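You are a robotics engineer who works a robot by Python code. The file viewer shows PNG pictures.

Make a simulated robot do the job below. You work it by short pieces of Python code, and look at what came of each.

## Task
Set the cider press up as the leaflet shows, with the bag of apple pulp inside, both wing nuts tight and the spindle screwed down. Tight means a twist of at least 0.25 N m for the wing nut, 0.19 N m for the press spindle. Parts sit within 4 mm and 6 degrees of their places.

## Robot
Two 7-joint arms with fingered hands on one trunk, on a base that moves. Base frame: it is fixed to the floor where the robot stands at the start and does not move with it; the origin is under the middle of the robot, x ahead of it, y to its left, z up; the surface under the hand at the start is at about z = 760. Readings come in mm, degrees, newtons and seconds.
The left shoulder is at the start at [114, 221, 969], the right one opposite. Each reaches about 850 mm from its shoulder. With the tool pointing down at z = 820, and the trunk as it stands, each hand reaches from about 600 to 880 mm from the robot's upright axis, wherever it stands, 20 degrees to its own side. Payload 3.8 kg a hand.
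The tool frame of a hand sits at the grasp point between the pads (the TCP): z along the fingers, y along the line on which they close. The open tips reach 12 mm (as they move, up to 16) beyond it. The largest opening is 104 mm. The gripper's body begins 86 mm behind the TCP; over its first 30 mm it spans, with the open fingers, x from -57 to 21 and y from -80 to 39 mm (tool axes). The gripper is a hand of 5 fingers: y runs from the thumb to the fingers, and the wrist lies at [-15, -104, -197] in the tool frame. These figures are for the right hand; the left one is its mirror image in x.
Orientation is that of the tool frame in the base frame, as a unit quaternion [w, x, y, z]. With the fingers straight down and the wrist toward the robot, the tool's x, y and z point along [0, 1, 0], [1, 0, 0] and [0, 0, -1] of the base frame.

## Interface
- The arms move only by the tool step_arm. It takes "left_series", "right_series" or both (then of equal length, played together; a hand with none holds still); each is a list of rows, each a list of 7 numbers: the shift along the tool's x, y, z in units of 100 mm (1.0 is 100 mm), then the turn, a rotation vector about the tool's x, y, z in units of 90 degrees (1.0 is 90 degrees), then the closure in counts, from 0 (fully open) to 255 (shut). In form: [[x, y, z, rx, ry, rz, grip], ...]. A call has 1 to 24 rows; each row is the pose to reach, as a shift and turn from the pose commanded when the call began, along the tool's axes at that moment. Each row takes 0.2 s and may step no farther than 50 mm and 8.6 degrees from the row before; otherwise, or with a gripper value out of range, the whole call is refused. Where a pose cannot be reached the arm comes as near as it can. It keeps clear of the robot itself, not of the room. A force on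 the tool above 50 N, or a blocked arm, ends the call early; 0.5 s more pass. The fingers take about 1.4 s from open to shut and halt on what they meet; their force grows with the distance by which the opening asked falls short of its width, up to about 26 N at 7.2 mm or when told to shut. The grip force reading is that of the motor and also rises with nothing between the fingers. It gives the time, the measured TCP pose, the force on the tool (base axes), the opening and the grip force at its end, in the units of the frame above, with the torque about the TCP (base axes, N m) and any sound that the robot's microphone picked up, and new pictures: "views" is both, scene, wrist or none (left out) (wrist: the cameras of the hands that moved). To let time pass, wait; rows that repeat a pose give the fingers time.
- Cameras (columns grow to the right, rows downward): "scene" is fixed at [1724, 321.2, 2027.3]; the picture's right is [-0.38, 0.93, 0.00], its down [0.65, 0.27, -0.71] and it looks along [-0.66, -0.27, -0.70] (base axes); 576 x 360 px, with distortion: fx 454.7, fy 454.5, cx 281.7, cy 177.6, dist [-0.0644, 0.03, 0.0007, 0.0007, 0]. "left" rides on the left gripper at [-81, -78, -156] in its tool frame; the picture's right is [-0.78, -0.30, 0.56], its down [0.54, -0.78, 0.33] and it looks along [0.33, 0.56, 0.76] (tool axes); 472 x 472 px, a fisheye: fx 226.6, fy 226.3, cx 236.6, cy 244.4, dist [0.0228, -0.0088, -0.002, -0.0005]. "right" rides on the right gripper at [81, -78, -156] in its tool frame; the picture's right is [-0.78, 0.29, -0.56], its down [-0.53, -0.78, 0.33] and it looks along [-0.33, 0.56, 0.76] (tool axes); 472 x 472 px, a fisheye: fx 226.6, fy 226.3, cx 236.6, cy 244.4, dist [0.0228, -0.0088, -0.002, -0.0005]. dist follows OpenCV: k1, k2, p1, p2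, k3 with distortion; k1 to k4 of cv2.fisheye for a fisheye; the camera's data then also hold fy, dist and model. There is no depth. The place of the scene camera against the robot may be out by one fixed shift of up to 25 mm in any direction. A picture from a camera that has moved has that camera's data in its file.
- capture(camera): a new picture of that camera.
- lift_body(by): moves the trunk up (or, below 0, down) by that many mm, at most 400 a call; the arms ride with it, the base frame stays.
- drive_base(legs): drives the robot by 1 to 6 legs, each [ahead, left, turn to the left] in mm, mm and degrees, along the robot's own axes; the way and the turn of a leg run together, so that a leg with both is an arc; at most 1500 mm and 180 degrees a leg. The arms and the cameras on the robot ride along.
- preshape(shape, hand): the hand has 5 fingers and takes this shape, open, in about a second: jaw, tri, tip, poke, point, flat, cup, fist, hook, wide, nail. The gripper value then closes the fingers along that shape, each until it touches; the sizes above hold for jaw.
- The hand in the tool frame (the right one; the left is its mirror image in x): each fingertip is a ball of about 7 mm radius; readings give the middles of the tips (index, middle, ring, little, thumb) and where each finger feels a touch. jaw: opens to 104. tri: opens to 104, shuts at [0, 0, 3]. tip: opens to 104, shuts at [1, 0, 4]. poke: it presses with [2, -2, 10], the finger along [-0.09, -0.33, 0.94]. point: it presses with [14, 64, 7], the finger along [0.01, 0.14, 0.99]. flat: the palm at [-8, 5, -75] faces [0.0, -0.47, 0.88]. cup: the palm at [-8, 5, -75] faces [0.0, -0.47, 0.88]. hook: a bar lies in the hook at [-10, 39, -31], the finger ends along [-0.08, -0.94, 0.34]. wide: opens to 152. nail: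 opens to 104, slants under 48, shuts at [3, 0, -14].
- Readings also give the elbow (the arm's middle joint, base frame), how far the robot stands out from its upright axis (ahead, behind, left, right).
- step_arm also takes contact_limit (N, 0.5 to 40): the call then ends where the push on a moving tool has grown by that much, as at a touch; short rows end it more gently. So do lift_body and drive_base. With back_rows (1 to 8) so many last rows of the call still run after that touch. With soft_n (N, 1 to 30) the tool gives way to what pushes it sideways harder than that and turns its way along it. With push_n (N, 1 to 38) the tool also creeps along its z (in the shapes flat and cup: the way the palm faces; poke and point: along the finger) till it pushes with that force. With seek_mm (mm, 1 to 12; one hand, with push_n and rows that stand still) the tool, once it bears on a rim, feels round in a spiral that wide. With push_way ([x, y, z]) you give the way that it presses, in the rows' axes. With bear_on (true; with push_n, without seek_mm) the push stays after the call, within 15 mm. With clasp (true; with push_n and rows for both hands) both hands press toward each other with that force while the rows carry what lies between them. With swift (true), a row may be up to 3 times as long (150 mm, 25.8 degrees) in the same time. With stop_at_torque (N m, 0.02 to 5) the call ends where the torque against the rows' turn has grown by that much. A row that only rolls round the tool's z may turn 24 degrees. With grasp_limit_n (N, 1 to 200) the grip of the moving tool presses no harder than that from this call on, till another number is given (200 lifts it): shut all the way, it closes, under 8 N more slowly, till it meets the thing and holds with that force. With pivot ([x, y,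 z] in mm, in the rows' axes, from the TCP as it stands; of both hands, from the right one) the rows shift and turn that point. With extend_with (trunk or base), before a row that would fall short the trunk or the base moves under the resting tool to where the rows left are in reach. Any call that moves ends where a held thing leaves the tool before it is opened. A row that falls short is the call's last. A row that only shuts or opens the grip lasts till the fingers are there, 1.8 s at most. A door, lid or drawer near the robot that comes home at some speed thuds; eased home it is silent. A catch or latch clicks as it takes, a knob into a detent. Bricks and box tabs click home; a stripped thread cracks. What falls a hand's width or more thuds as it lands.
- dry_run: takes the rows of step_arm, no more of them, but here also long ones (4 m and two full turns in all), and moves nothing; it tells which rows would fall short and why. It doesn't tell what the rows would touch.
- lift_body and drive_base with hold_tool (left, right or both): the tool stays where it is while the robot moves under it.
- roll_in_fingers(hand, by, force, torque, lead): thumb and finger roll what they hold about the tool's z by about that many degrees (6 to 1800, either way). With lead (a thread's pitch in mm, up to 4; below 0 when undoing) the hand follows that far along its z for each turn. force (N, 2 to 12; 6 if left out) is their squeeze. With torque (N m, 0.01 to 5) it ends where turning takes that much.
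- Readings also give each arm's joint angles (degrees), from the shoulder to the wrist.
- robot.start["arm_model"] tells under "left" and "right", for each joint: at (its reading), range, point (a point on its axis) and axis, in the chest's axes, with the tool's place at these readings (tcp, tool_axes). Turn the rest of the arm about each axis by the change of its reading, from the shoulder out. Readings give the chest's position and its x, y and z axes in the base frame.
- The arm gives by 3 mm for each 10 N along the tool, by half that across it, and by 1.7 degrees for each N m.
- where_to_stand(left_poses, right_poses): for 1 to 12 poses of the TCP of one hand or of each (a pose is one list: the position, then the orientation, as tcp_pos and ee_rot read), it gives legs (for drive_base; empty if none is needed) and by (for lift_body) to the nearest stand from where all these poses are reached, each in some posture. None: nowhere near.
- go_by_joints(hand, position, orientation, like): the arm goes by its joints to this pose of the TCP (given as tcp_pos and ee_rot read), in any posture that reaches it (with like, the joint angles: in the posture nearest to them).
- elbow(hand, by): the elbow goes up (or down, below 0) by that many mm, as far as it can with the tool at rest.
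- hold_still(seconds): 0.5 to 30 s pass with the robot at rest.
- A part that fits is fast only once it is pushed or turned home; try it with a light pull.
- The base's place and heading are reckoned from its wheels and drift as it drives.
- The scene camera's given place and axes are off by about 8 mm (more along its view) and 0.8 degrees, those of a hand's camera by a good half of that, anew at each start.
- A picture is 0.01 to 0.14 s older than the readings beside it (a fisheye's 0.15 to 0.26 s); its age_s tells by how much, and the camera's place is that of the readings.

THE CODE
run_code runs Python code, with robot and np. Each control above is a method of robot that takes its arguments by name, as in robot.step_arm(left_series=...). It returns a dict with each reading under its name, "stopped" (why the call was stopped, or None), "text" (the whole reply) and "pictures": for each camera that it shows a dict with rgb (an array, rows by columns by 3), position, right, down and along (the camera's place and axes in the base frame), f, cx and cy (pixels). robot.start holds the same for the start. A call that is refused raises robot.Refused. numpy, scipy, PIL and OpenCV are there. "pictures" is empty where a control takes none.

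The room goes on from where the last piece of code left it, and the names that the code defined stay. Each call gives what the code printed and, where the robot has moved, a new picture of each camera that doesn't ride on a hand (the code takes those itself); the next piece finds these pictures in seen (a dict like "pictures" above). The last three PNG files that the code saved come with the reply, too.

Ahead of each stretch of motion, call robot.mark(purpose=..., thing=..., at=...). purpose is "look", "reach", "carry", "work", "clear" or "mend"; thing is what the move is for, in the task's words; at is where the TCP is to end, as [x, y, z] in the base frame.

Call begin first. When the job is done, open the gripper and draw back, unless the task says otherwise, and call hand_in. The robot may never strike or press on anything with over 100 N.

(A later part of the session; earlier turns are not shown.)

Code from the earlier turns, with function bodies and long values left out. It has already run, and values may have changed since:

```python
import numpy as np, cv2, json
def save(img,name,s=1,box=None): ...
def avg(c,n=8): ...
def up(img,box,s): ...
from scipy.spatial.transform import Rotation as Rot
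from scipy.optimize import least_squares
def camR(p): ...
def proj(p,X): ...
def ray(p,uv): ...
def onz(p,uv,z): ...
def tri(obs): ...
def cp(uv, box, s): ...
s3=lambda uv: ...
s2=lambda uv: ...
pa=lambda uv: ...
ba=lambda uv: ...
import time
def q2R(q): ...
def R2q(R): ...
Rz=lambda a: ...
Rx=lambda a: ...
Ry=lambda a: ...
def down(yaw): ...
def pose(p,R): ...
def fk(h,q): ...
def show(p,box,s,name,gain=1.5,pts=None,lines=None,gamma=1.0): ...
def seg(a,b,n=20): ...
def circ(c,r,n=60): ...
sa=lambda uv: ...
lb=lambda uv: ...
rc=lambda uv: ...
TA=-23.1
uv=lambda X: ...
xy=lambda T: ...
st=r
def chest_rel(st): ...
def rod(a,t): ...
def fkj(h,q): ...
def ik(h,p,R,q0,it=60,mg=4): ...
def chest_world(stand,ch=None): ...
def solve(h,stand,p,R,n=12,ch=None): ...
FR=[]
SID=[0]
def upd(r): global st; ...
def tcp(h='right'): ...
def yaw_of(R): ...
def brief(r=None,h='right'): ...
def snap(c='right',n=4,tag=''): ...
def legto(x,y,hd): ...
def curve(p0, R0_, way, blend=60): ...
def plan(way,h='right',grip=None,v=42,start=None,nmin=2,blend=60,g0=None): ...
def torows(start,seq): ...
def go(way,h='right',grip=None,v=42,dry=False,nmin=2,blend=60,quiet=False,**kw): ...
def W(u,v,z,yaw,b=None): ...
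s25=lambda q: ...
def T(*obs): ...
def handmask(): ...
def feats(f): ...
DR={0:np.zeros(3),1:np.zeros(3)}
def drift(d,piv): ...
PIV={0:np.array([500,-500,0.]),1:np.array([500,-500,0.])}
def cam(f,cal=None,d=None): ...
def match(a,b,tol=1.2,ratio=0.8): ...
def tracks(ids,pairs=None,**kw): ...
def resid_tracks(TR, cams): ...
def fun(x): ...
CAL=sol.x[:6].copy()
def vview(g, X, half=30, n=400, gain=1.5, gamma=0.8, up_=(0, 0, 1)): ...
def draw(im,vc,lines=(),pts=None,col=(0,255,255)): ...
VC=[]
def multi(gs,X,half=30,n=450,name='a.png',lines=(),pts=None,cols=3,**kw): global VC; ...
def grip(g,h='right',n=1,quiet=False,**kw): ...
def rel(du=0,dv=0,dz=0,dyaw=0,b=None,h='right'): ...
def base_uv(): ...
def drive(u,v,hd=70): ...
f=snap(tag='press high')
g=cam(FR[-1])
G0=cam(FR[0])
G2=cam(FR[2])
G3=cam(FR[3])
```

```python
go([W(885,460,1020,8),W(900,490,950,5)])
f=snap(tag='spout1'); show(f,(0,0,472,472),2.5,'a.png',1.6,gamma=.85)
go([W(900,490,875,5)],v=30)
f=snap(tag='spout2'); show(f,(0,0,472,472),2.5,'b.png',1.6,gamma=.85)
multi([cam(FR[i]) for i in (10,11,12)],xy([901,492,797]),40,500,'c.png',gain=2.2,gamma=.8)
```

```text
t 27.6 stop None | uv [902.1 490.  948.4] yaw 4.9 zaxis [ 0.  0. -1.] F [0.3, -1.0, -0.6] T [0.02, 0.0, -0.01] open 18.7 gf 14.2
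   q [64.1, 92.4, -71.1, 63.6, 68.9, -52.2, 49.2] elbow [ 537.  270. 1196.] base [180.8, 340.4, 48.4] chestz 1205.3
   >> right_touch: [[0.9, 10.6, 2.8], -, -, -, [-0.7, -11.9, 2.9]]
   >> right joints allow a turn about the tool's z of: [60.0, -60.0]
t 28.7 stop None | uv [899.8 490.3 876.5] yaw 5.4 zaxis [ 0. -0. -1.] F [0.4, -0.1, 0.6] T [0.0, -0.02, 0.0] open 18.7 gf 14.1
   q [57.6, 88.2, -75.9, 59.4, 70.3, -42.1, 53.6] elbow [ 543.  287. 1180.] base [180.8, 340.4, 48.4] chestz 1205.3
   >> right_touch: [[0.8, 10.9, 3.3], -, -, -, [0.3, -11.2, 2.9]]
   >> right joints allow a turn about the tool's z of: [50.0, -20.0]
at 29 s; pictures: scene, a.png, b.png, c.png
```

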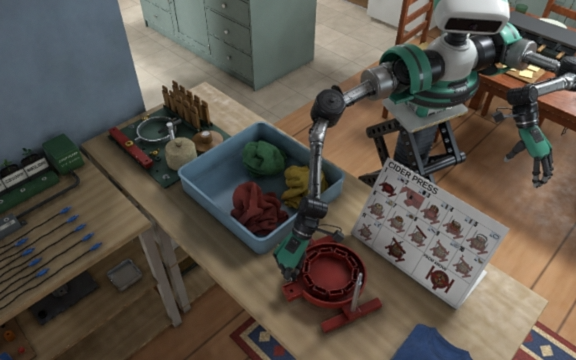

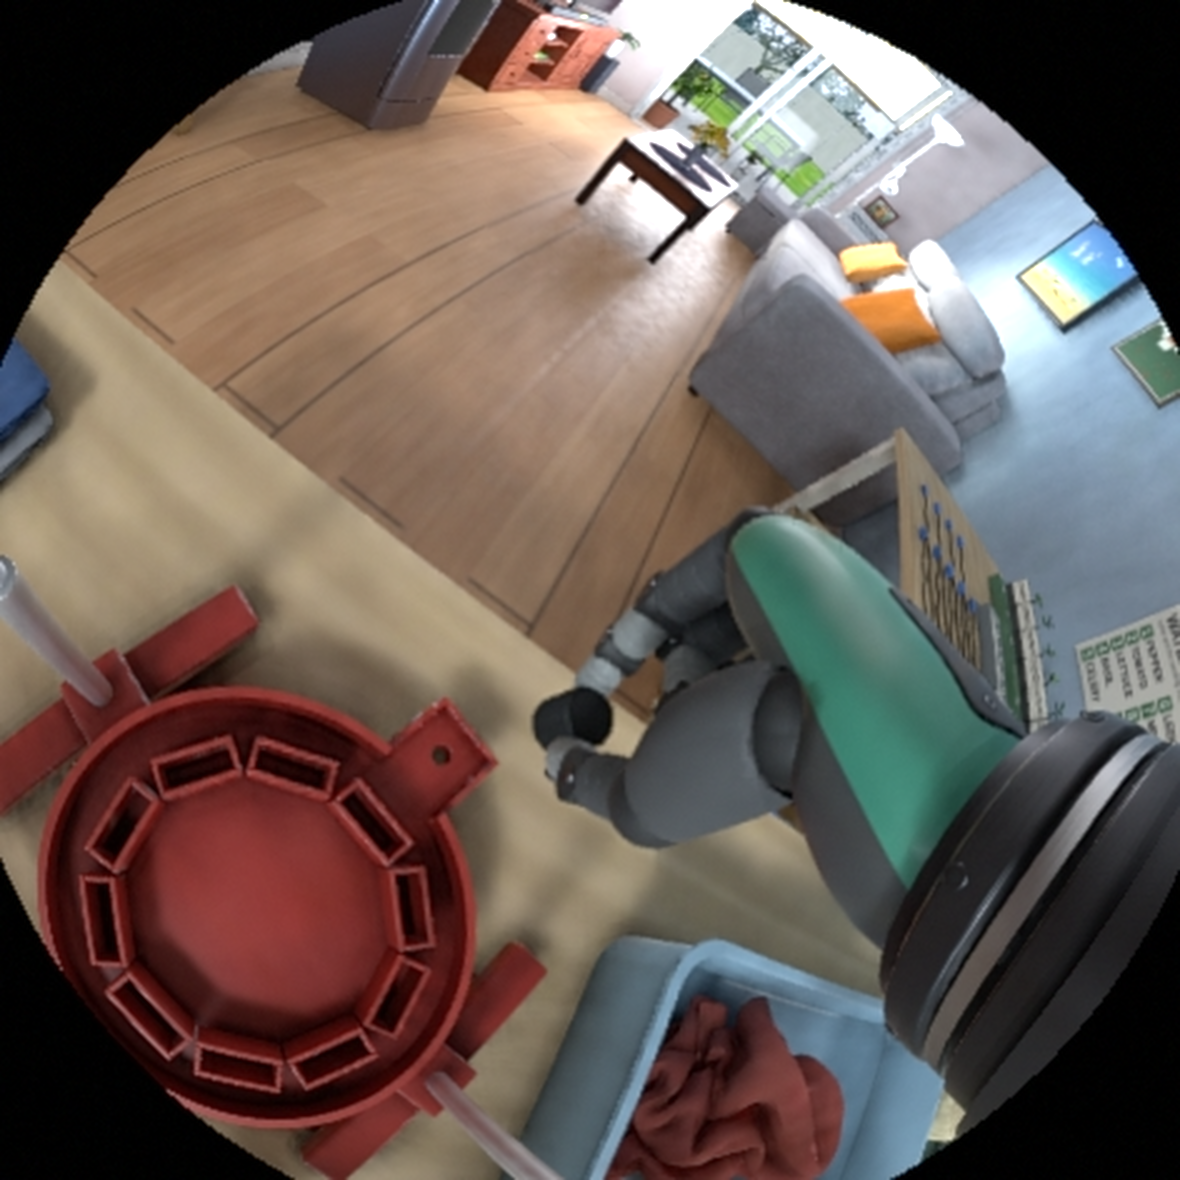

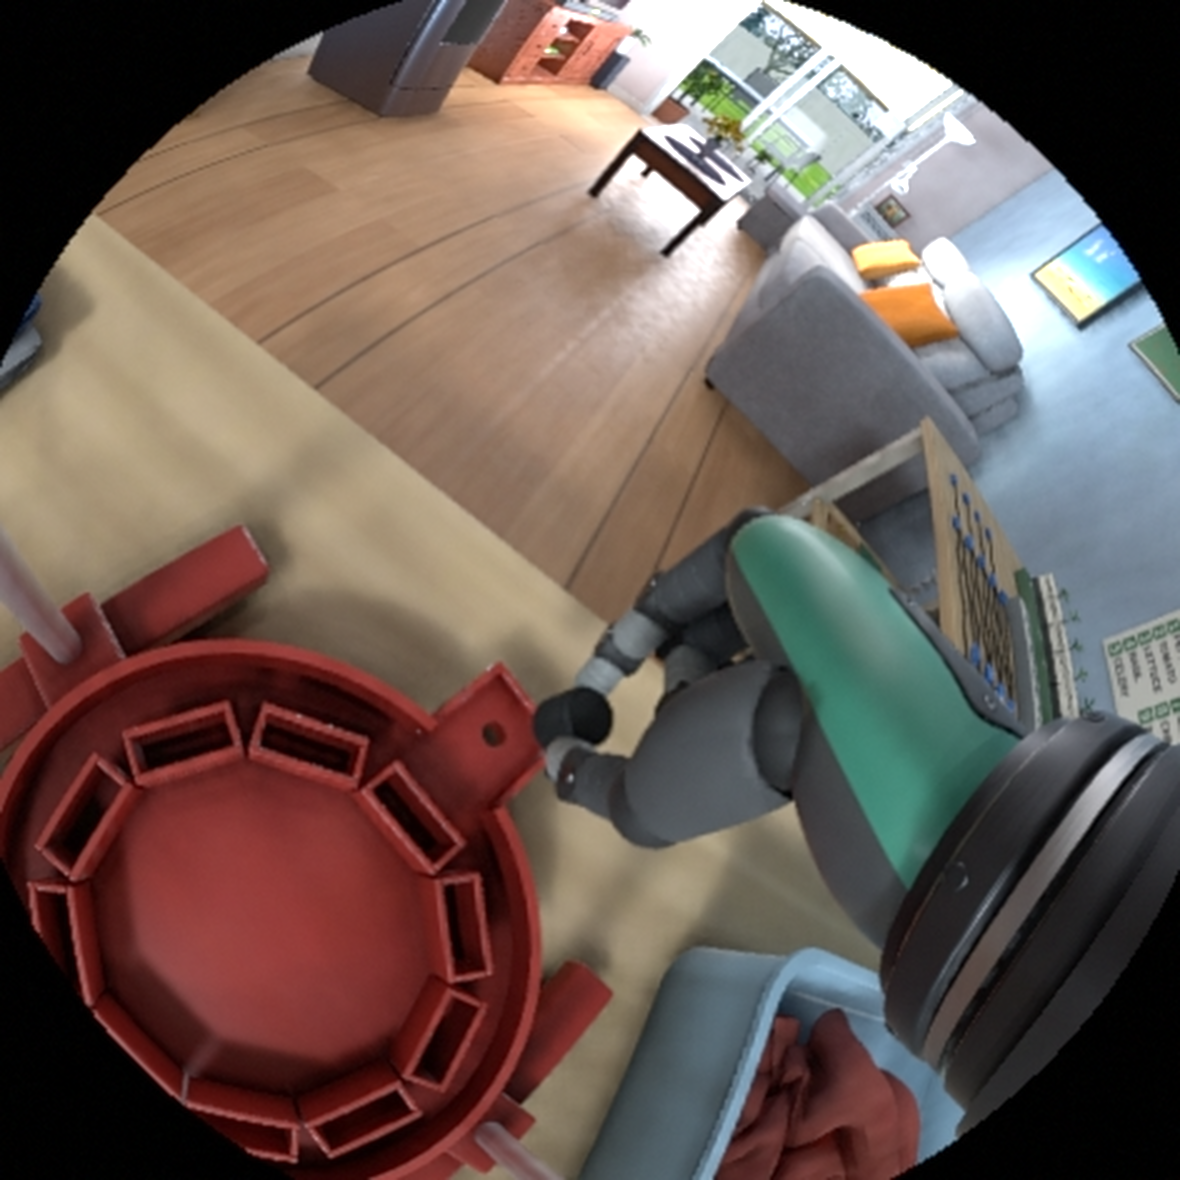

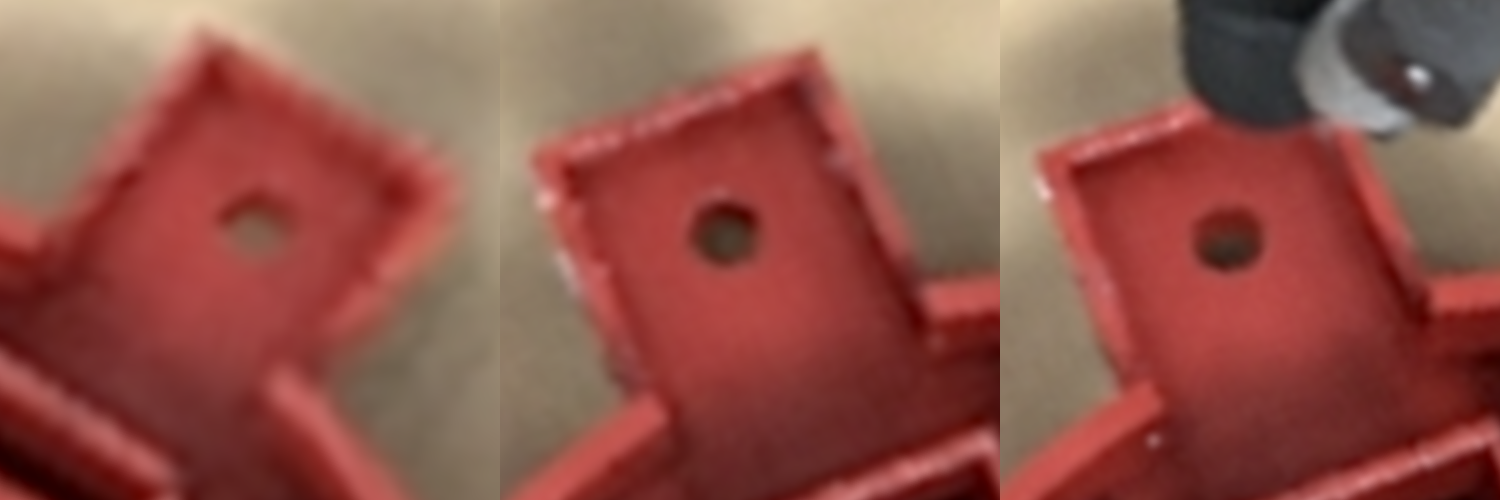

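```python
def ba_all(ids,TR,sids,fixed=1,wcal=1,frame_noise=False):
    free=[s for s in sids if s!=fixed]
    def unpack(x):
        D={s:x[6+3*k:9+3*k] for k,s in enumerate(free)}; D[fixed]=DR[fixed]; return D
    def fun(x):
        D=unpack(x); cams={a:cam(FR[a],x[:6],D[FR[a]['sid']]) for a in ids}
        r,X,ti=resid_tracks(TR,cams)
        return np.r_[r.ravel(),x[:3]/4*.3*wcal,x[3:6]/.4*.3*wcal]
    x0=np.r_[CAL,np.concatenate([DR[s] for s in free])]
    sol=least_squares(fun,x0,loss='cauchy',f_scale=.3,x_scale=np.r_[1,1,1,.1,.1,.1,[1,1,.1]*len(free)])
    print('cal',sol.x[:6],'med',np.median(np.abs(fun(x0))),np.median(np.abs(sol.fun)),'sd',np.sqrt(np.diag(np.linalg.inv(sol.jac.T@sol.jac)))[:6]*.2)
    return sol.x[:6],unpack(sol.x)
ids=[0,2,3,4,5,8,9,10,11,12]
TR=tracks(ids,tol=1.5); print(len(TR))
CAL,D=ba_all(ids,TR,[0,1,2]); DR.update(D); print(D)
TR=tracks(ids,tol=.4); print(len(TR))
CAL,D=ba_all(ids,TR,[0,1,2]); DR.update(D); print(D)
r_,X,ti=resid_tracks(TR,{a:cam(FR[a]) for a in ids}); fi=np.array([a for t in TR for a,_ in t])
for a in ids: print(a,(fi==a).sum(),np.median(r_[fi==a],0),np.median(np.abs(r_[fi==a])))
def px_of(g,vc,q): return proj(g,vc['position']+ray(vc,q)[0]*300)[0]
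hp=[px_of(gg,VC[k],q) for k,(gg,q) in enumerate(zip([dict(FR[i],position=VC[k]['position']) for k,i in enumerate((10,11,12))],[(254,222),(725,233),(1228,238)]))]
print(hp)
```

```text
3077
cal [-0.18 -5.67  5.62  0.21 -0.39 -0.16] med 0.22262817982384878 0.20721178995551384 sd [0.26 0.26 6.38 0.03 0.02 0.04]
{0: array([ 0.36, -3.64,  0.26]), 2: array([-14.91,  -2.14,  -0.21]), 1: array([0., 0., 0.])}
2960
cal [-0.81 -5.94 21.43  0.22 -0.43 -0.19] med 0.1619452675209569 0.16219855392396393 sd [0.22 0.23 5.37 0.02 0.02 0.03]
{0: array([ 0.71, -4.1 ,  0.27]), 2: array([-21.29,  -9.58,  -0.2 ]), 1: array([0., 0., 0.])}
0 723 [-0.    0.02] 0.18263193748482479
2 340 [-0.03  0.03] 0.14338899733053612
3 810 [-0.1  -0.04] 0.2108217692315431
4 837 [-0.13  0.08] 0.22642357502264315
5 947 [-0.08 -0.09] 0.12503938189595498
8 941 [0.11 0.06] 0.12497497929687165
9 836 [ 0.41 -0.16] 0.33863508775464335
10 491 [-0.01  0.12] 0.17054704178751162
11 774 [0.02 0.03] 0.11604159551294774
12 755 [-0.01 -0.04] 0.1162023840436042
[array([152.41, 238.38]), array([175.65, 301.35]), array([196.85, 292.96])]
at 29 s; pictures: none, as the robot has not moved
```

```python
FN={}
def cam(f,cal=None,d=None,fn=None):
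    cal=CAL if cal is None else cal; d=DR.get(f['sid'],np.zeros(3)) if d is None else d
    fn=np.zeros(6) if fn is None else fn
    Rc=camR(f)@Rot.from_rotvec(cal[3:6],degrees=True).as_matrix(); pc=f['position']+f['tR']@cal[:3]
    Rn=Rot.from_rotvec(fn[3:],degrees=True).as_matrix(); Rc=Rn@Rc; pc=pc+fn[:3]
    R,t=drift(d,PIV.get(f['sid'],np.zeros(3))); Rc=R@Rc; g=dict(f); g['position']=R@pc+t; g['right'],g['down'],g['along']=Rc.T
    if len(cal)>6: g['f']=f['f']*(1+cal[6]/100); g['fy']=f['fy']*(1+cal[6]/100); g['cx']=f['cx']+cal[7]; g['cy']=f['cy']+cal[8]
    return g
class TrackSet:
    def __init__(s,TR):
        s.fi=np.array([a for t in TR for a,_ in t]); s.px=np.array([p for t in TR for _,p in t]); s.ti=np.array([k for k,t in enumerate(TR) for _ in t]); s.n=len(TR)
        s.m={a:np.where(s.fi==a)[0] for a in set(s.fi)}
        import scipy.sparse as sp
        s.S=sp.csr_matrix((np.ones(len(s.ti)),(s.ti,np.arange(len(s.ti)))))
    def res(s,cams):
        N=len(s.fi); d=np.zeros((N,3));o=np.zeros((N,3));e1=np.zeros((N,3))
        for a,m in s.m.items(): d[m]=ray(cams[a],s.px[m]); o[m]=cams[a]['position']; e1[m]=cams[a]['right']
        M=np.eye(3)-d[:,:,None]*d[:,None,:]; Mo=np.einsum('nij,nj->ni',M,o); w=np.ones(N)
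        for it in range(2):
            A=(s.S@(M.reshape(N,9)*w[:,None])).reshape(-1,3,3); b=s.S@(Mo*w[:,None])
            X=np.linalg.solve(A+1e-14*np.eye(3),b[:,:,None])[:,:,0]; v=X[s.ti]-o; dist=np.linalg.norm(v,axis=1); w=1e5/np.maximum(dist,100)**2
        v/=dist[:,None]; e1=e1-d*(e1*d).sum(1)[:,None]; e1/=np.linalg.norm(e1,axis=1)[:,None]; e2=np.cross(d,e1)
        return 226.6*np.c_[(v*e1).sum(1),(v*e2).sum(1)],X
def ba2(ids,TR,sids,fixed=1,sp=.6,sr=.08,intr=.3,zs=4):
    free=[s for s in sids if s!=fixed]; ts=TrackSet(TR); nf=9+3*len(free)
    def unpack(x):
        D={s:x[9+3*k:12+3*k] for k,s in enumerate(free)}; D[fixed]=DR[fixed]
        return D,{a:x[nf+6*k:nf+6*k+6] for k,a in enumerate(ids)}
    sig=np.r_[4,4,zs,.4,.4,.4,intr,intr*3,intr*3,[50,50,3]*len(free),[sp,sp,sp,sr,sr,sr]*len(ids)]
    def fun(x):
        D,N=unpack(x); r,X=ts.res({a:cam(FR[a],x[:9],D[FR[a]['sid']],N[a]) for a in ids})
        r=r/.25; n2=(r**2).sum(1,keepdims=True); r=r*np.sqrt(2*np.log1p(n2/2)/np.maximum(n2,1e-12))
        return np.r_[r.ravel(),x/sig]
    x0=np.r_[np.zeros(9),np.concatenate([DR[s] for s in free]),np.zeros(6*len(ids))]
    sol=least_squares(fun,x0,x_scale=np.minimum(sig,2),max_nfev=25)
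    D,N=unpack(sol.x)
    print('cal',sol.x[:9],'med',np.median(np.abs(sol.fun))*.25,'\nsd',np.sqrt(np.diag(np.linalg.inv(sol.jac.T@sol.jac)))[:9])
    for a in ids: print(a,N[a])
    return sol.x[:9],D,N
t0=time.time()
r_,X,ti=resid_tracks(TR,{a:cam(FR[a]) for a in ids}); dist=np.linalg.norm(X-[600,0,900],axis=1)
TRs=[t for t,d in zip(TR,dist) if d<1500 or len(t)>=4]; print(len(TRs))
CAL,D,FN=ba2(ids,TRs,[0,1,2]); DR.update(D); print(D,time.time()-t0)
def toolcam(f,cal=None):
    g=cam(f,cal,np.zeros(3)); h=dict(g); h['position']=f['tR'].T@(g['position']-f['tp'])
    for k in('right','down','along'): h[k]=f['tR'].T@g[k]
    return h
px=cp((402,398),(170,220),6)
for c in (np.zeros(6),CAL):
    h=toolcam(FR[8],c); print(h['position'],[onz(h,px,z) for z in (-5,-2.5,0)])
```

```text
1746
cal [ 1.16 -1.75 -0.22  0.06 -0.5  -0.    0.16 -0.89 -0.46] med 0.0937795925074144 
sd [0.9  0.98 3.94 0.12 0.1  0.14 0.08 0.37 0.35]
0 [-0.01 -0.    0.4  -0.04 -0.02  0.  ]
2 [ 0.38  0.19 -0.73  0.01  0.01 -0.07]
3 [-0.79 -0.73  0.7   0.06  0.02  0.03]
4 [ 0.91 -0.28  0.25  0.22  0.27  0.05]
5 [0.2  0.12 0.33 0.11 0.01 0.12]
8 [-0.25 -0.15 -0.43 -0.03  0.06  0.09]
9 [-0.45  0.84 -0.17 -0.1  -0.37 -0.24]
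10 [ 0.12  0.35 -0.15 -0.07  0.07 -0.02]
11 [ 0.02 -0.55 -0.71 -0.   -0.01  0.01]
12 [-0.14  0.21  0.51 -0.05 -0.08  0.02]
{0: array([-0.59, -1.51,  0.25]), 2: array([-14.59,  -8.03,  -0.21]), 1: array([0., 0., 0.])} 35.3874077796936
[  81.34  -77.9  -155.1 ] [array([ 2.66, -2.61, -5.  ]), array([ 1.35, -1.35, -2.5 ]), array([ 0.04, -0.1 ,  0.  ])]
[  82.5   -79.65 -155.32] [array([ 4.59, -4.87, -5.  ]), array([ 3.29, -3.63, -2.5 ]), array([ 2.  , -2.39,  0.  ])]
at 29 s; pictures: none, as the robot has not moved
```

```python
def snap(c='right',n=4,tag=''):
    caps=[]
    for i in range(n+6):
        r=robot.capture(camera=c); caps.append(r)
        if len(caps)>=n+1 and all(x['time_s']==r['time_s'] for x in caps[-n-1:]): break
    use=caps[-n:]; p=use[-1]['pictures'][c]; ims=np.array([x['pictures'][c]['rgb'] for x in use],np.float32)
    q=dict(p); q['f32']=ims.mean(0); q['rgb']=q['f32'].round().astype(np.uint8); q['cam']=c; q['sid']=SID[0]; q['tag']=tag; q['times']=[x['time_s'] for x in caps]
    if 'right_tcp_pos' in r:
        for k,v in r.items():
            if k not in('pictures','text','stopped'): st[k]=v
    if c!='scene': q['tp'],q['tR']=tcp(c); q['tips']=st[c+'_fingertips']
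    FR.append(q); q['i']=len(FR)-1; return q
f=snap(tag='spout2b'); print(f['times'],f['i'],uv(f['tp']),uv(FR[12]['tp']),f['position'],FR[12]['position'],toolcam(f,np.zeros(6))['position'])
print(list(robot.capture(camera='right').keys()))
```

```text
Traceback (most recent call last):
  File "code24", line 14, in <module>
    f=snap(tag='spout2b'); print(f['times'],f['i'],uv(f['tp']),uv(FR[12]['tp']),f['position'],FR[12]['position'],toolcam(f,np.zeros(6))['position'])
  File "code24", line 6, in snap
    if len(caps)>=n+1 and all(x['time_s']==r['time_s'] for x in caps[-n-1:]): break
                          ~~~^^^^^^^^^^^^^^^^^^^^^^^^^^^^^^^^^^^^^^^^^^^^^^^
  File "code24", line 6, in <genexpr>
    if len(caps)>=n+1 and all(x['time_s']==r['time_s'] for x in caps[-n-1:]): break
                              ~^^^^^^^^^^
KeyError: 'time_s'
at 29 s; pictures: none, as the robot has not moved
```

```python
r=robot.capture(camera='right'); print({k:v for k,v in r.items() if k!='pictures'}); print({k:v for k,v in r['pictures']['right'].items() if k!='rgb'}); print(FR[12]['position'],FR[12]['right'],FR[12]['along'])
for f in FR[2:]:
    h=toolcam(f,np.zeros(6)); print(f['i'],h['position'],(h['right']*1000).round(),(h['along']*1000).round(),round(float(f['std']),2))
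```

```text
{'stopped': None, 'text': 'taken', 'taken': ''}
{'position': array([ 971.6,  198.4, 1031. ]), 'right': array([ 0.04, -0.83,  0.56]), 'down': array([-0.9 , -0.27, -0.33]), 'along': array([ 0.43, -0.49, -0.76]), 'f': 226.6, 'cx': 236.6, 'cy': 244.4, 'fy': 226.3, 'dist': array([ 0.02, -0.01, -0.  , -0.  ]), 'model': 'fisheye', 'age_s': 0.167}
[ 971.6  198.4 1031. ] [ 0.04 -0.83  0.56] [ 0.43 -0.49 -0.76]
2 [  81.07  -76.84 -156.09] [-775.  296. -558.] [-335.  557.  760.] 1.61
3 [  81.02  -75.64 -156.16] [-777.  297. -556.] [-334.  554.  762.] 4.14
4 [  82.34  -78.55 -156.63] [-775.  297. -557.] [-333.  557.  761.] 2.16
5 [  81.21  -76.61 -156.45] [-776.  296. -557.] [-334.  557.  761.] 2.25
6 [  81.31  -79.01 -156.32] [-776.  296. -557.] [-334.  556.  761.] 3.08
7 [  80.85  -77.1  -155.3 ] [-776.  295. -557.] [-336.  554.  762.] 2.53
8 [  81.34  -77.9  -155.1 ] [-777.  295. -556.] [-333.  557.  761.] 1.39
9 [  83.25  -78.6  -155.8 ] [-775.  296. -558.] [-333.  558.  760.] 4.81
10 [  80.17  -76.94 -154.15] [-776.  296. -558.] [-335.  555.  761.] 1.59
11 [  82.12  -77.69 -157.  ] [-776.  294. -558.] [-337.  555.  761.] 2.57
12 [  80.46  -76.6  -154.76] [-778.  295. -555.] [-334.  554.  763.] 3.31
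at 29 s; pictures: none, as the robot has not moved
```

```python
h0=toolcam(FR[0],np.zeros(6)); print(h0['position'],h0['right']*1000,h0['down']*1000,h0['along']*1000)
hs=[toolcam(f,np.zeros(6)) for f in FR if f['cam']=='right']
MR=Rot.from_matrix([camR(h) for h in hs]).mean().as_matrix(); MP=np.array([81.0,-77.7,-155.9]); print(MR.T*1000, np.mean([h['position'] for h in hs],0))
MP=h0['position'].copy()*0.5+np.array([81,-78,-156])*0.5
SET={}
def snap(c='right',n=4,tag=''):
    caps=[]
    for i in range(n+14):
        caps.append(robot.capture(camera=c)['pictures'][c])
        if len(caps)>=n+1 and all(np.allclose(x['position'],caps[-1]['position'],atol=1e-6) and np.allclose(x['along'],caps[-1]['along'],atol=1e-6) for x in caps[-n-1:]): break
    p=caps[-1]; ims=np.array([x['rgb'] for x in caps[-n:]],np.float32)
    q=dict(p); q['f32']=ims.mean(0); q['rgb']=q['f32'].round().astype(np.uint8); q['cam']=c; q['sid']=SID[0]; q['tag']=tag; q['ncap']=len(caps); q['std']=ims.std(0).mean()
    if c=='right':
        q['tR']=camR(p)@MR.T; q['tp']=p['position']-q['tR']@MP; q['tips']=st['right_fingertips']
        SET['st']=st; SET['pose']=(q['tp'],q['tR'])
    elif c=='left': q['tp'],q['tR']=tcp('left')
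    FR.append(q); q['i']=len(FR)-1; return q
def tcp(h='right'):
    if h=='right' and SET.get('st') is st: return SET['pose']
    return np.array(st[h+'_tcp_pos']),q2R(st[h+'_ee_rot'])
f=snap(tag='spout2b'); print(f['i'],f['ncap'],f['std'],uv(f['tp']),uv(st['right_tcp_pos']))
C_=lambda i:cam(FR[i],fn=FN.get(i))
multi([C_(10),C_(11),cam(FR[13])],xy([892,482,795]),20,500,'a.png',gain=2.2,gamma=.8)
multi([C_(3),C_(4),C_(5),cam(FR[6]),C_(8),cam(FR[13])],[xy([835,-335,800])]*4+[FR[8]['tp'],cam(FR[13])['position']+(FR[13]['tp']-FR[13]['position'])],22,450,'b.png',gain=5,gamma=.8)
```

```text
[  82.36  -78.67 -155.97] [-775.83  295.4  -557.52] [-534.21 -777.71  331.33] [-335.72  554.89  761.18]
[[-776.18  295.68 -556.88]
 [-534.56 -776.95  332.54]
 [-334.35  555.8   761.11]] [  81.46  -77.51 -155.81]
13 5 1.5240835 [901.18 489.39 874.99] [899.77 490.33 876.5 ]
at 29 s; pictures: a.png, b.png
```

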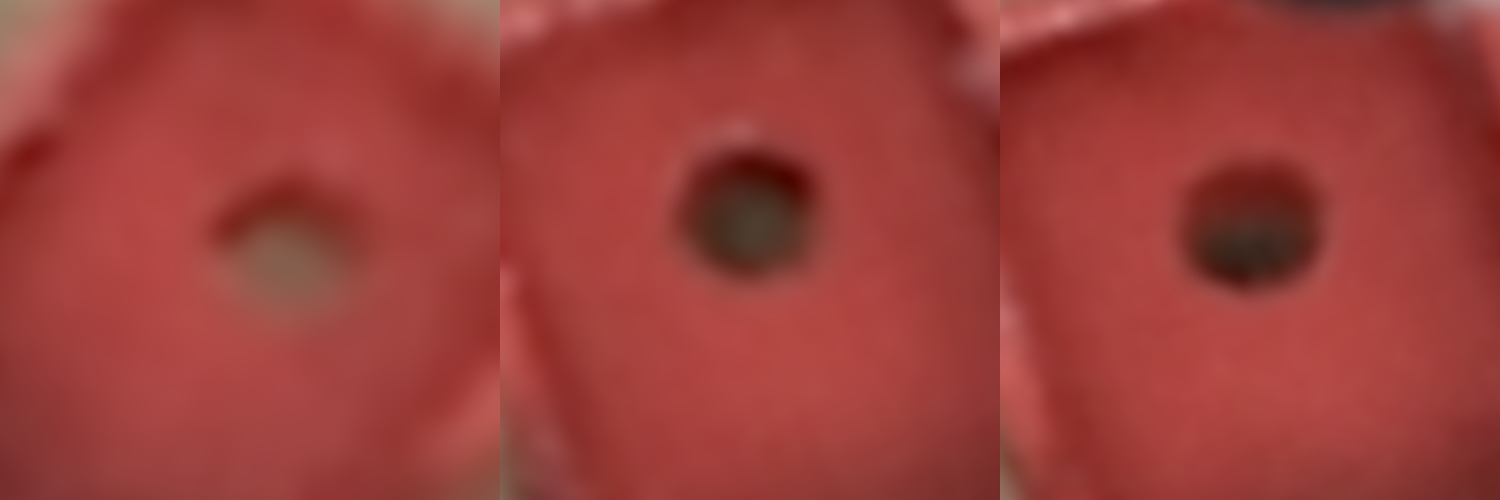

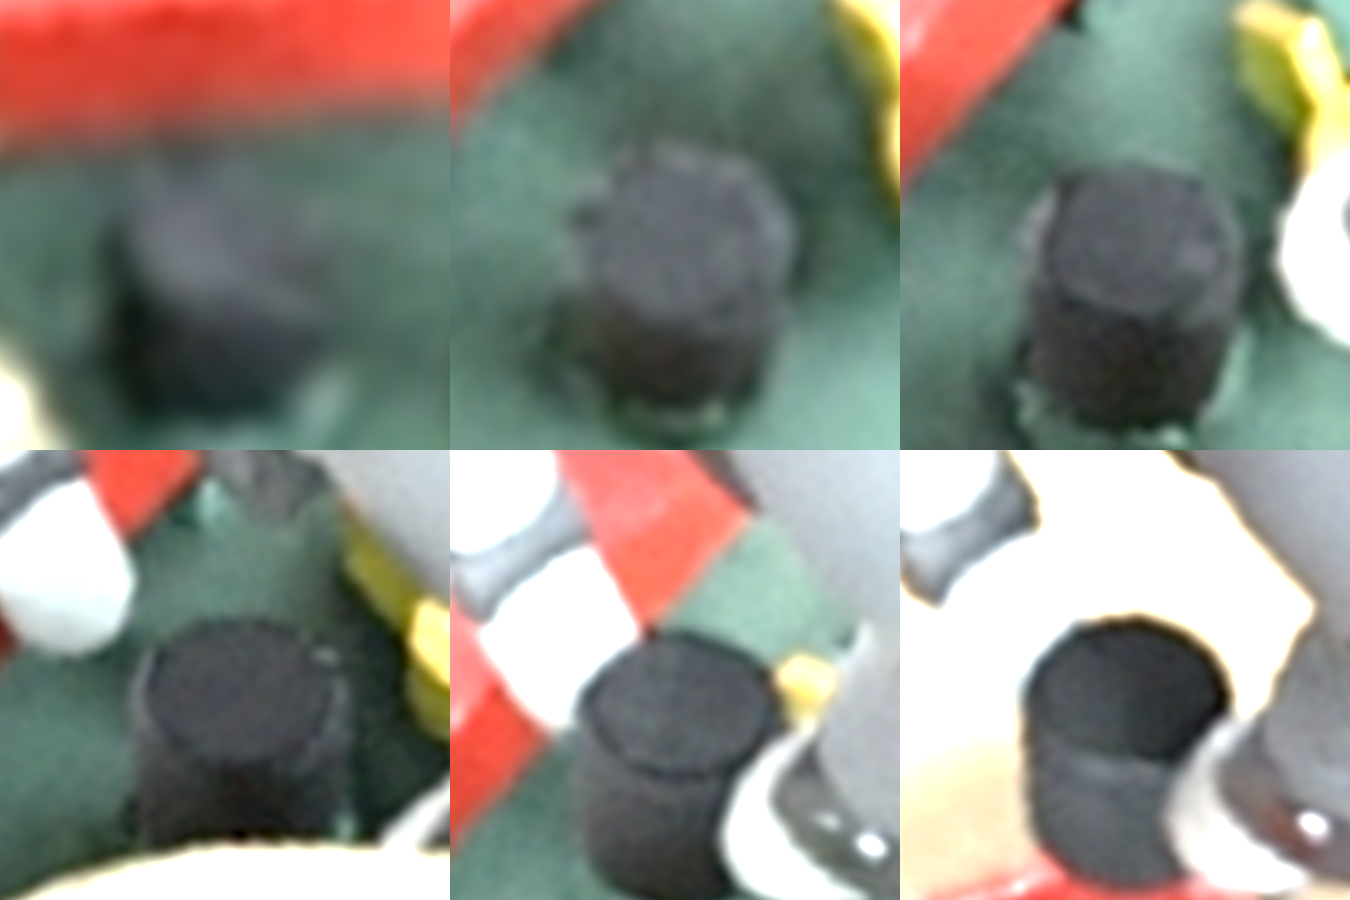

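```python
MP=np.array([81,-78,-156.]); f=FR[13]; f['tp']=f['position']-f['tR']@MP; SET['pose']=(f['tp'],f['tR'])
X,e=tri([(VC[0],(225,232)),(VC[1],(685,237)),(VC[2],(1142,238)),(VC[3],(240,692))]); print('top',uv(X),e)
vb=VC[5]; ztop=X[2]
d6=cam(FR[6])['position'][2]-ztop; d7=cam(FR[7])['position'][2]-ztop; print('depth below camera',d6,d7)
g=cam(FR[13]); top=onz(vb,(1128,690),g['position'][2]-d7)
Rd,td=drift(DR[2],PIV[2]); tp=Rd@f['tp']+td; tR=Rd@f['tR']
print('bung top in tool',tR.T@(top-tp))
# lower rim of the head
for L in (18,20,22,24): print(L,proj(vb,circ(top-[0,0,L],10))[:,1].max())
multi([C_(10),C_(11),cam(FR[13])],xy([892,482,795]),20,500,'a.png',gain=2.2,gamma=.8)
H_,e=tri([(VC[0],(287,247)),(VC[1],(748,215)),(VC[2],(1252,226))]); print('hole',uv(H_),e,'bung',uv(top),'diff',uv(H_-top))
```

```text
top [ 833.01 -334.52  800.36] [0.74 0.26 0.37 0.7 ]
depth below camera 155.04353310835563 153.84772522174228
bung top in tool [ 2.99 -3.72 -2.4 ]
18 875.4037862057595
20 885.383694901946
22 895.2027470190658
24 904.8648005052771
hole [895.04 479.45 791.2 ] [0.32 0.38 0.11] bung [886.93 479.24 877.37] diff [  8.11   0.21 -86.17]
at 29 s; pictures: a.png
```

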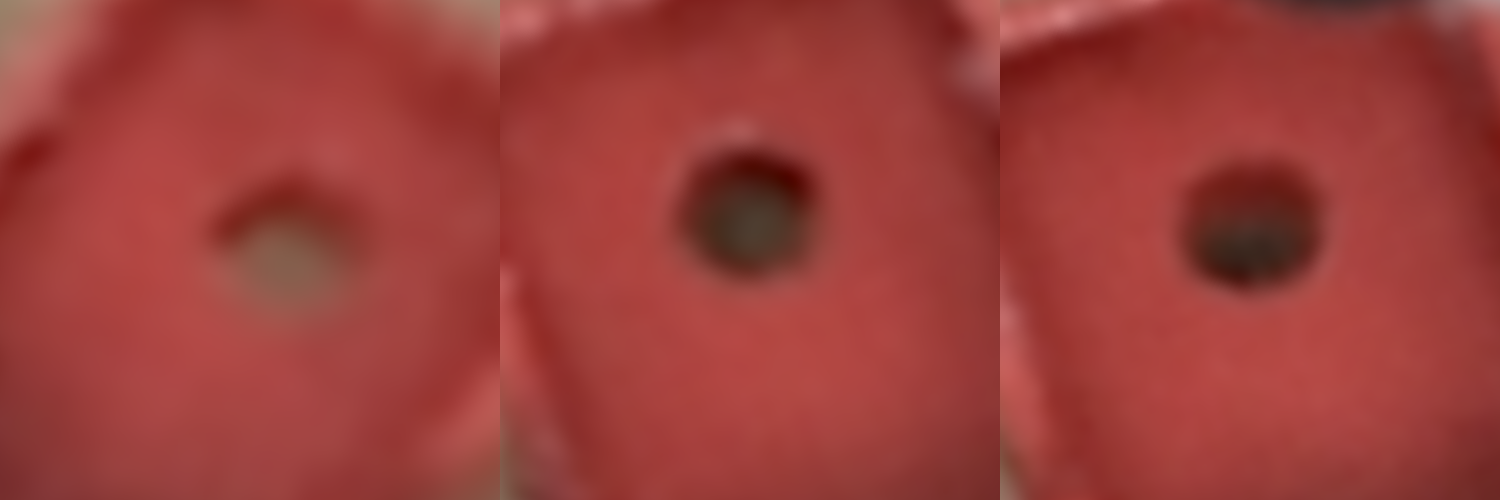

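```python
d=Rd.T@(H_-top); d=uv(d)
r=go([rel(d[0],d[1],-20),rel(d[0],d[1],-42)],v=20,views='wrist')
p=r['pictures']['right']; Rr=q2R(r['right_ee_rot']); print(Rr.T@(p['position']-r['right_tcp_pos']))
f=snap(tag='spout3'); print(f['ncap'],uv(f['tp']))
g=cam(f); tp=Rd@f['tp']+td; tR=Rd@f['tR']; top=tp+tR@[2.99,-3.72,-2.4]
multi([g],top-[0,0,25],35,800,'a.png',gain=3,gamma=.8,lines=[circ(top,10),circ(top-[0,0,20],10),circ(H_,5.6)])
print(uv(H_-top))
```

```text
t 30.0 stop None | uv [906.3 489.2 831.3] yaw 5.4 zaxis [ 0. -0. -1.] F [0.3, 0.4, -0.2] T [0.01, 0.05, 0.02] open 18.7 gf 14.0
   q [54.1, 81.9, -77.2, 50.4, 73.0, -36.5, 51.6] elbow [ 545.  310. 1158.] base [180.8, 340.4, 48.4] chestz 1205.3
   >> right_touch: [[1.0, 11.3, 3.1], -, -, -, [-0.6, -11.7, 3.3]]
   >> right joints allow a turn about the tool's z of: [40.0, -10.0]
[  80.81  -76.5  -156.66]
5 [907.81 489.48 831.8 ]
[  1.09   0.81 -42.99]
at 30 s; pictures: scene, a.png
```

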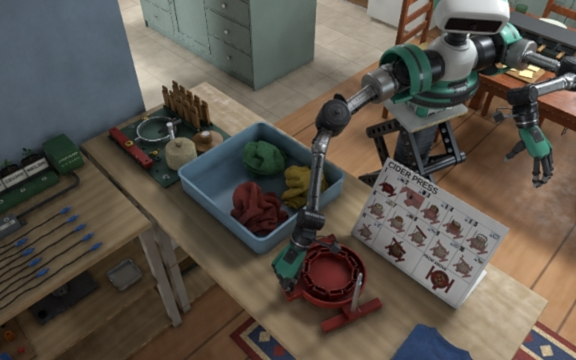

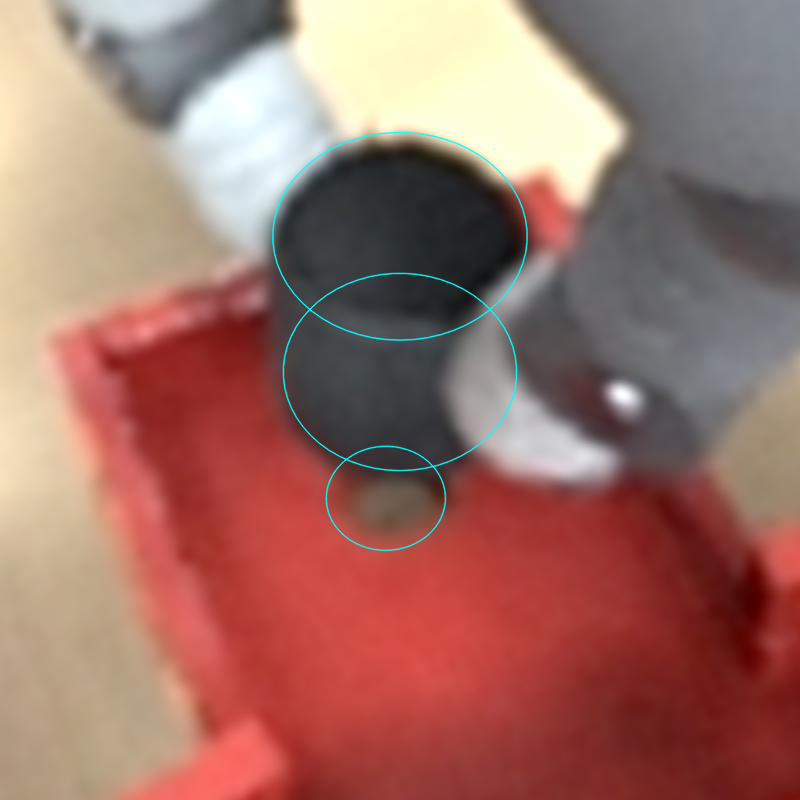

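```python
go([rel(1.0,0.2,-26)],v=5,contact_limit=5)
f=snap(tag='spout4'); print(f['ncap'],uv(f['tp']))
g=cam(f); tp=Rd@f['tp']+td; tR=Rd@f['tR']; top=tp+tR@[2.99,-3.72,-2.4]
multi([g],top-[0,0,25],35,800,'a.png',gain=3,gamma=.8,lines=[circ(top,10),circ(top-[0,0,20],10),circ(H_,5.6)])
print(uv(H_-top))
```

```text
t 31.6 stop stopped in row 6 (right hand): the force on the tool changed by as much as was asked; the commanded pose now lies on the row's line, as far along as the tool got | uv [906.5 491.4 819.2] yaw 5.3 zaxis [-0. -0. -1.] F [-0.5, 1.2, -5.0] T [0.0, -0.01, 0.03] open 17.5 gf 14.6
   q [53.0, 79.9, -77.1, 48.1, 73.4, -35.3, 51.3] elbow [ 545.  320. 1147.] base [180.8, 340.4, 48.4] chestz 1205.2
   >> right_touch: [[0.5, 9.5, 4.2], -, -, -, [0.8, -11.5, 3.5]]
   >> right joints allow a turn about the tool's z of: [40.0, -10.0]
   >> heard: snap
   >> stopped in row 6 (right hand): the force on the tool changed by as much as was asked; the commanded pose now lies on the row's line, as far along as the tool got
5 [906.9  492.49 818.7 ]
[  1.98  -2.22 -29.9 ]
at 32 s; pictures: scene, a.png
```

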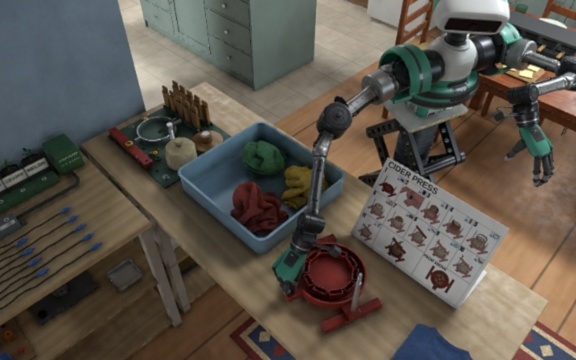

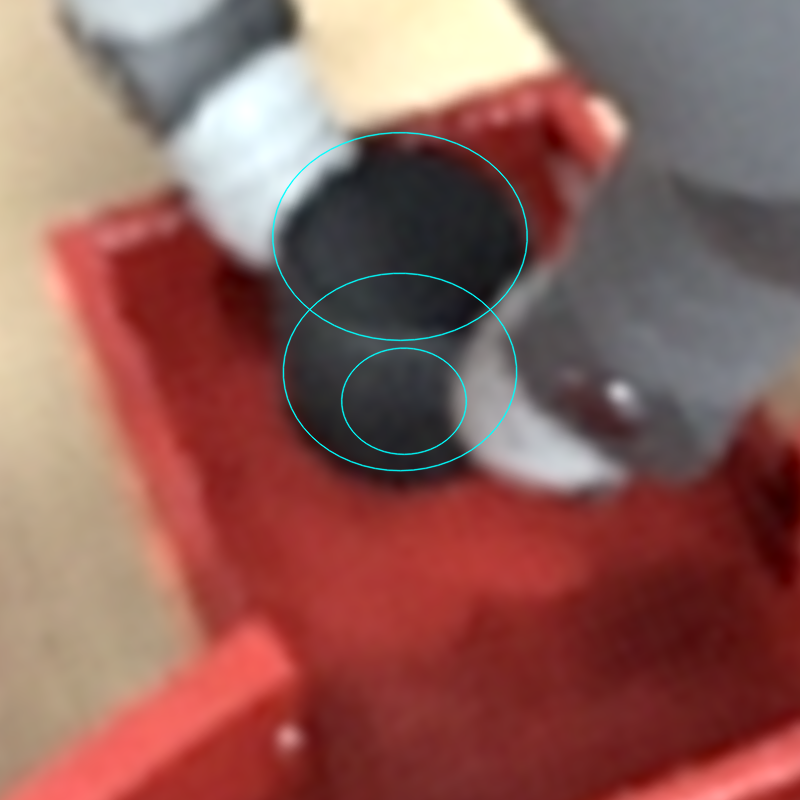

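```python
robot.mark(purpose='work',thing='bung',at=[float(v) for v in tcp()[0]-[0,0,4]])
go([rel(0,0,-7)],v=2,contact_limit=12)
f=snap(tag='spout5'); print(uv(f['tp']))
g=cam(f); tp=Rd@f['tp']+td; tR=Rd@f['tR']; top=tp+tR@[2.99,-3.72,-2.4]
multi([g],top-[0,0,25],35,800,'a.png',gain=3,gamma=.8,lines=[circ(H_+[0,0,22],10),circ(H_,10)])
```

```text
t 32.8 stop None | uv [906.1 490.4 818.4] yaw 5.3 zaxis [ 0. -0. -1.] F [0.1, 1.7, 3.8] T [0.01, 0.0, 0.02] open 17.9 gf 14.2
   q [52.6, 79.7, -77.1, 47.8, 73.4, -34.7, 51.6] elbow [ 543.  318. 1149.] base [180.8, 340.5, 48.5] chestz 1205.3
   >> right_touch: [[1.1, 10.0, 2.6], -, -, -, [1.2, -10.9, 3.5]]
   >> right joints allow a turn about the tool's z of: [40.0, -10.0]
[905.92 492.53 818.08]
at 33 s; pictures: scene, a.png
```

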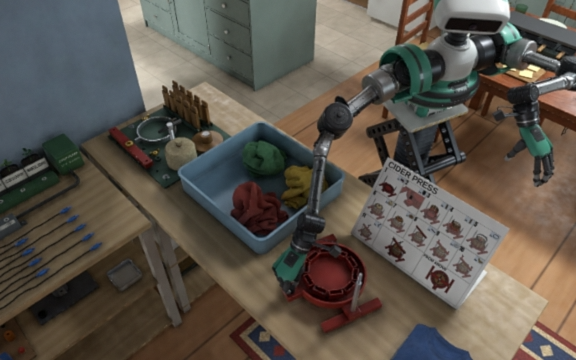

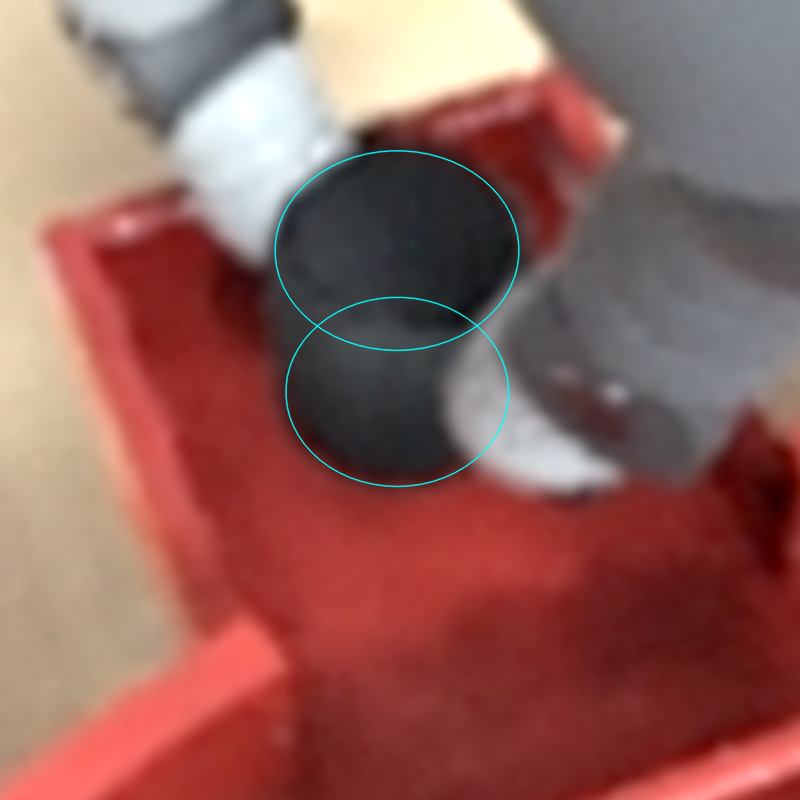

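```python
robot.mark(purpose='clear',thing='bung',at=[float(v) for v in xy([850,470,1000])])
grip(165)
f=snap(tag='bung released')
go([rel(dz=60),W(860,480,985,12)],blend=40)
f=snap(tag='press up'); show(f,(0,0,472,472),2.5,'a.png',1.6,gamma=.85)
multi([cam(FR[-2]),cam(f)],H_+[0,0,10],35,600,'b.png',gain=3,gamma=.8,lines=[circ(H_+[0,0,22],10),circ(H_,10)])
```

```text
t 35.0 stop None | uv [907.1 491.3 820.7] yaw 5.3 zaxis [ 0. -0. -1.] F [0.5, 0.2, 1.1] T [-0.02, 0.02, 0.0] open 36.1 gf 0.0
   q [52.8, 80.1, -76.8, 48.3, 73.2, -35.2, 51.7] elbow [ 545.  316. 1149.] base [180.8, 340.4, 48.4] chestz 1205.3
   >> right joints allow a turn about the tool's z of: [40.0, -10.0]
   tips [0.4, 25.1, 4.1] [-7.3, -2.9, -47.9] [-0.2, -27.0, 3.0]
t 36.7 stop None | uv [860.2 478.  980.5] yaw 11.7 zaxis [ 0.  0. -1.] F [0.3, 0.0, 0.2] T [0.0, -0.02, -0.02] open 36.1 gf 0.1
   q [58.5, 104.6, -67.9, 79.8, 73.9, -50.1, 47.8] elbow [ 521.  227. 1233.] base [180.8, 340.5, 48.4] chestz 1205.3
   >> right joints allow a turn about the tool's z of: [90.0, -70.0]
at 37 s; pictures: scene, a.png, b.png
```

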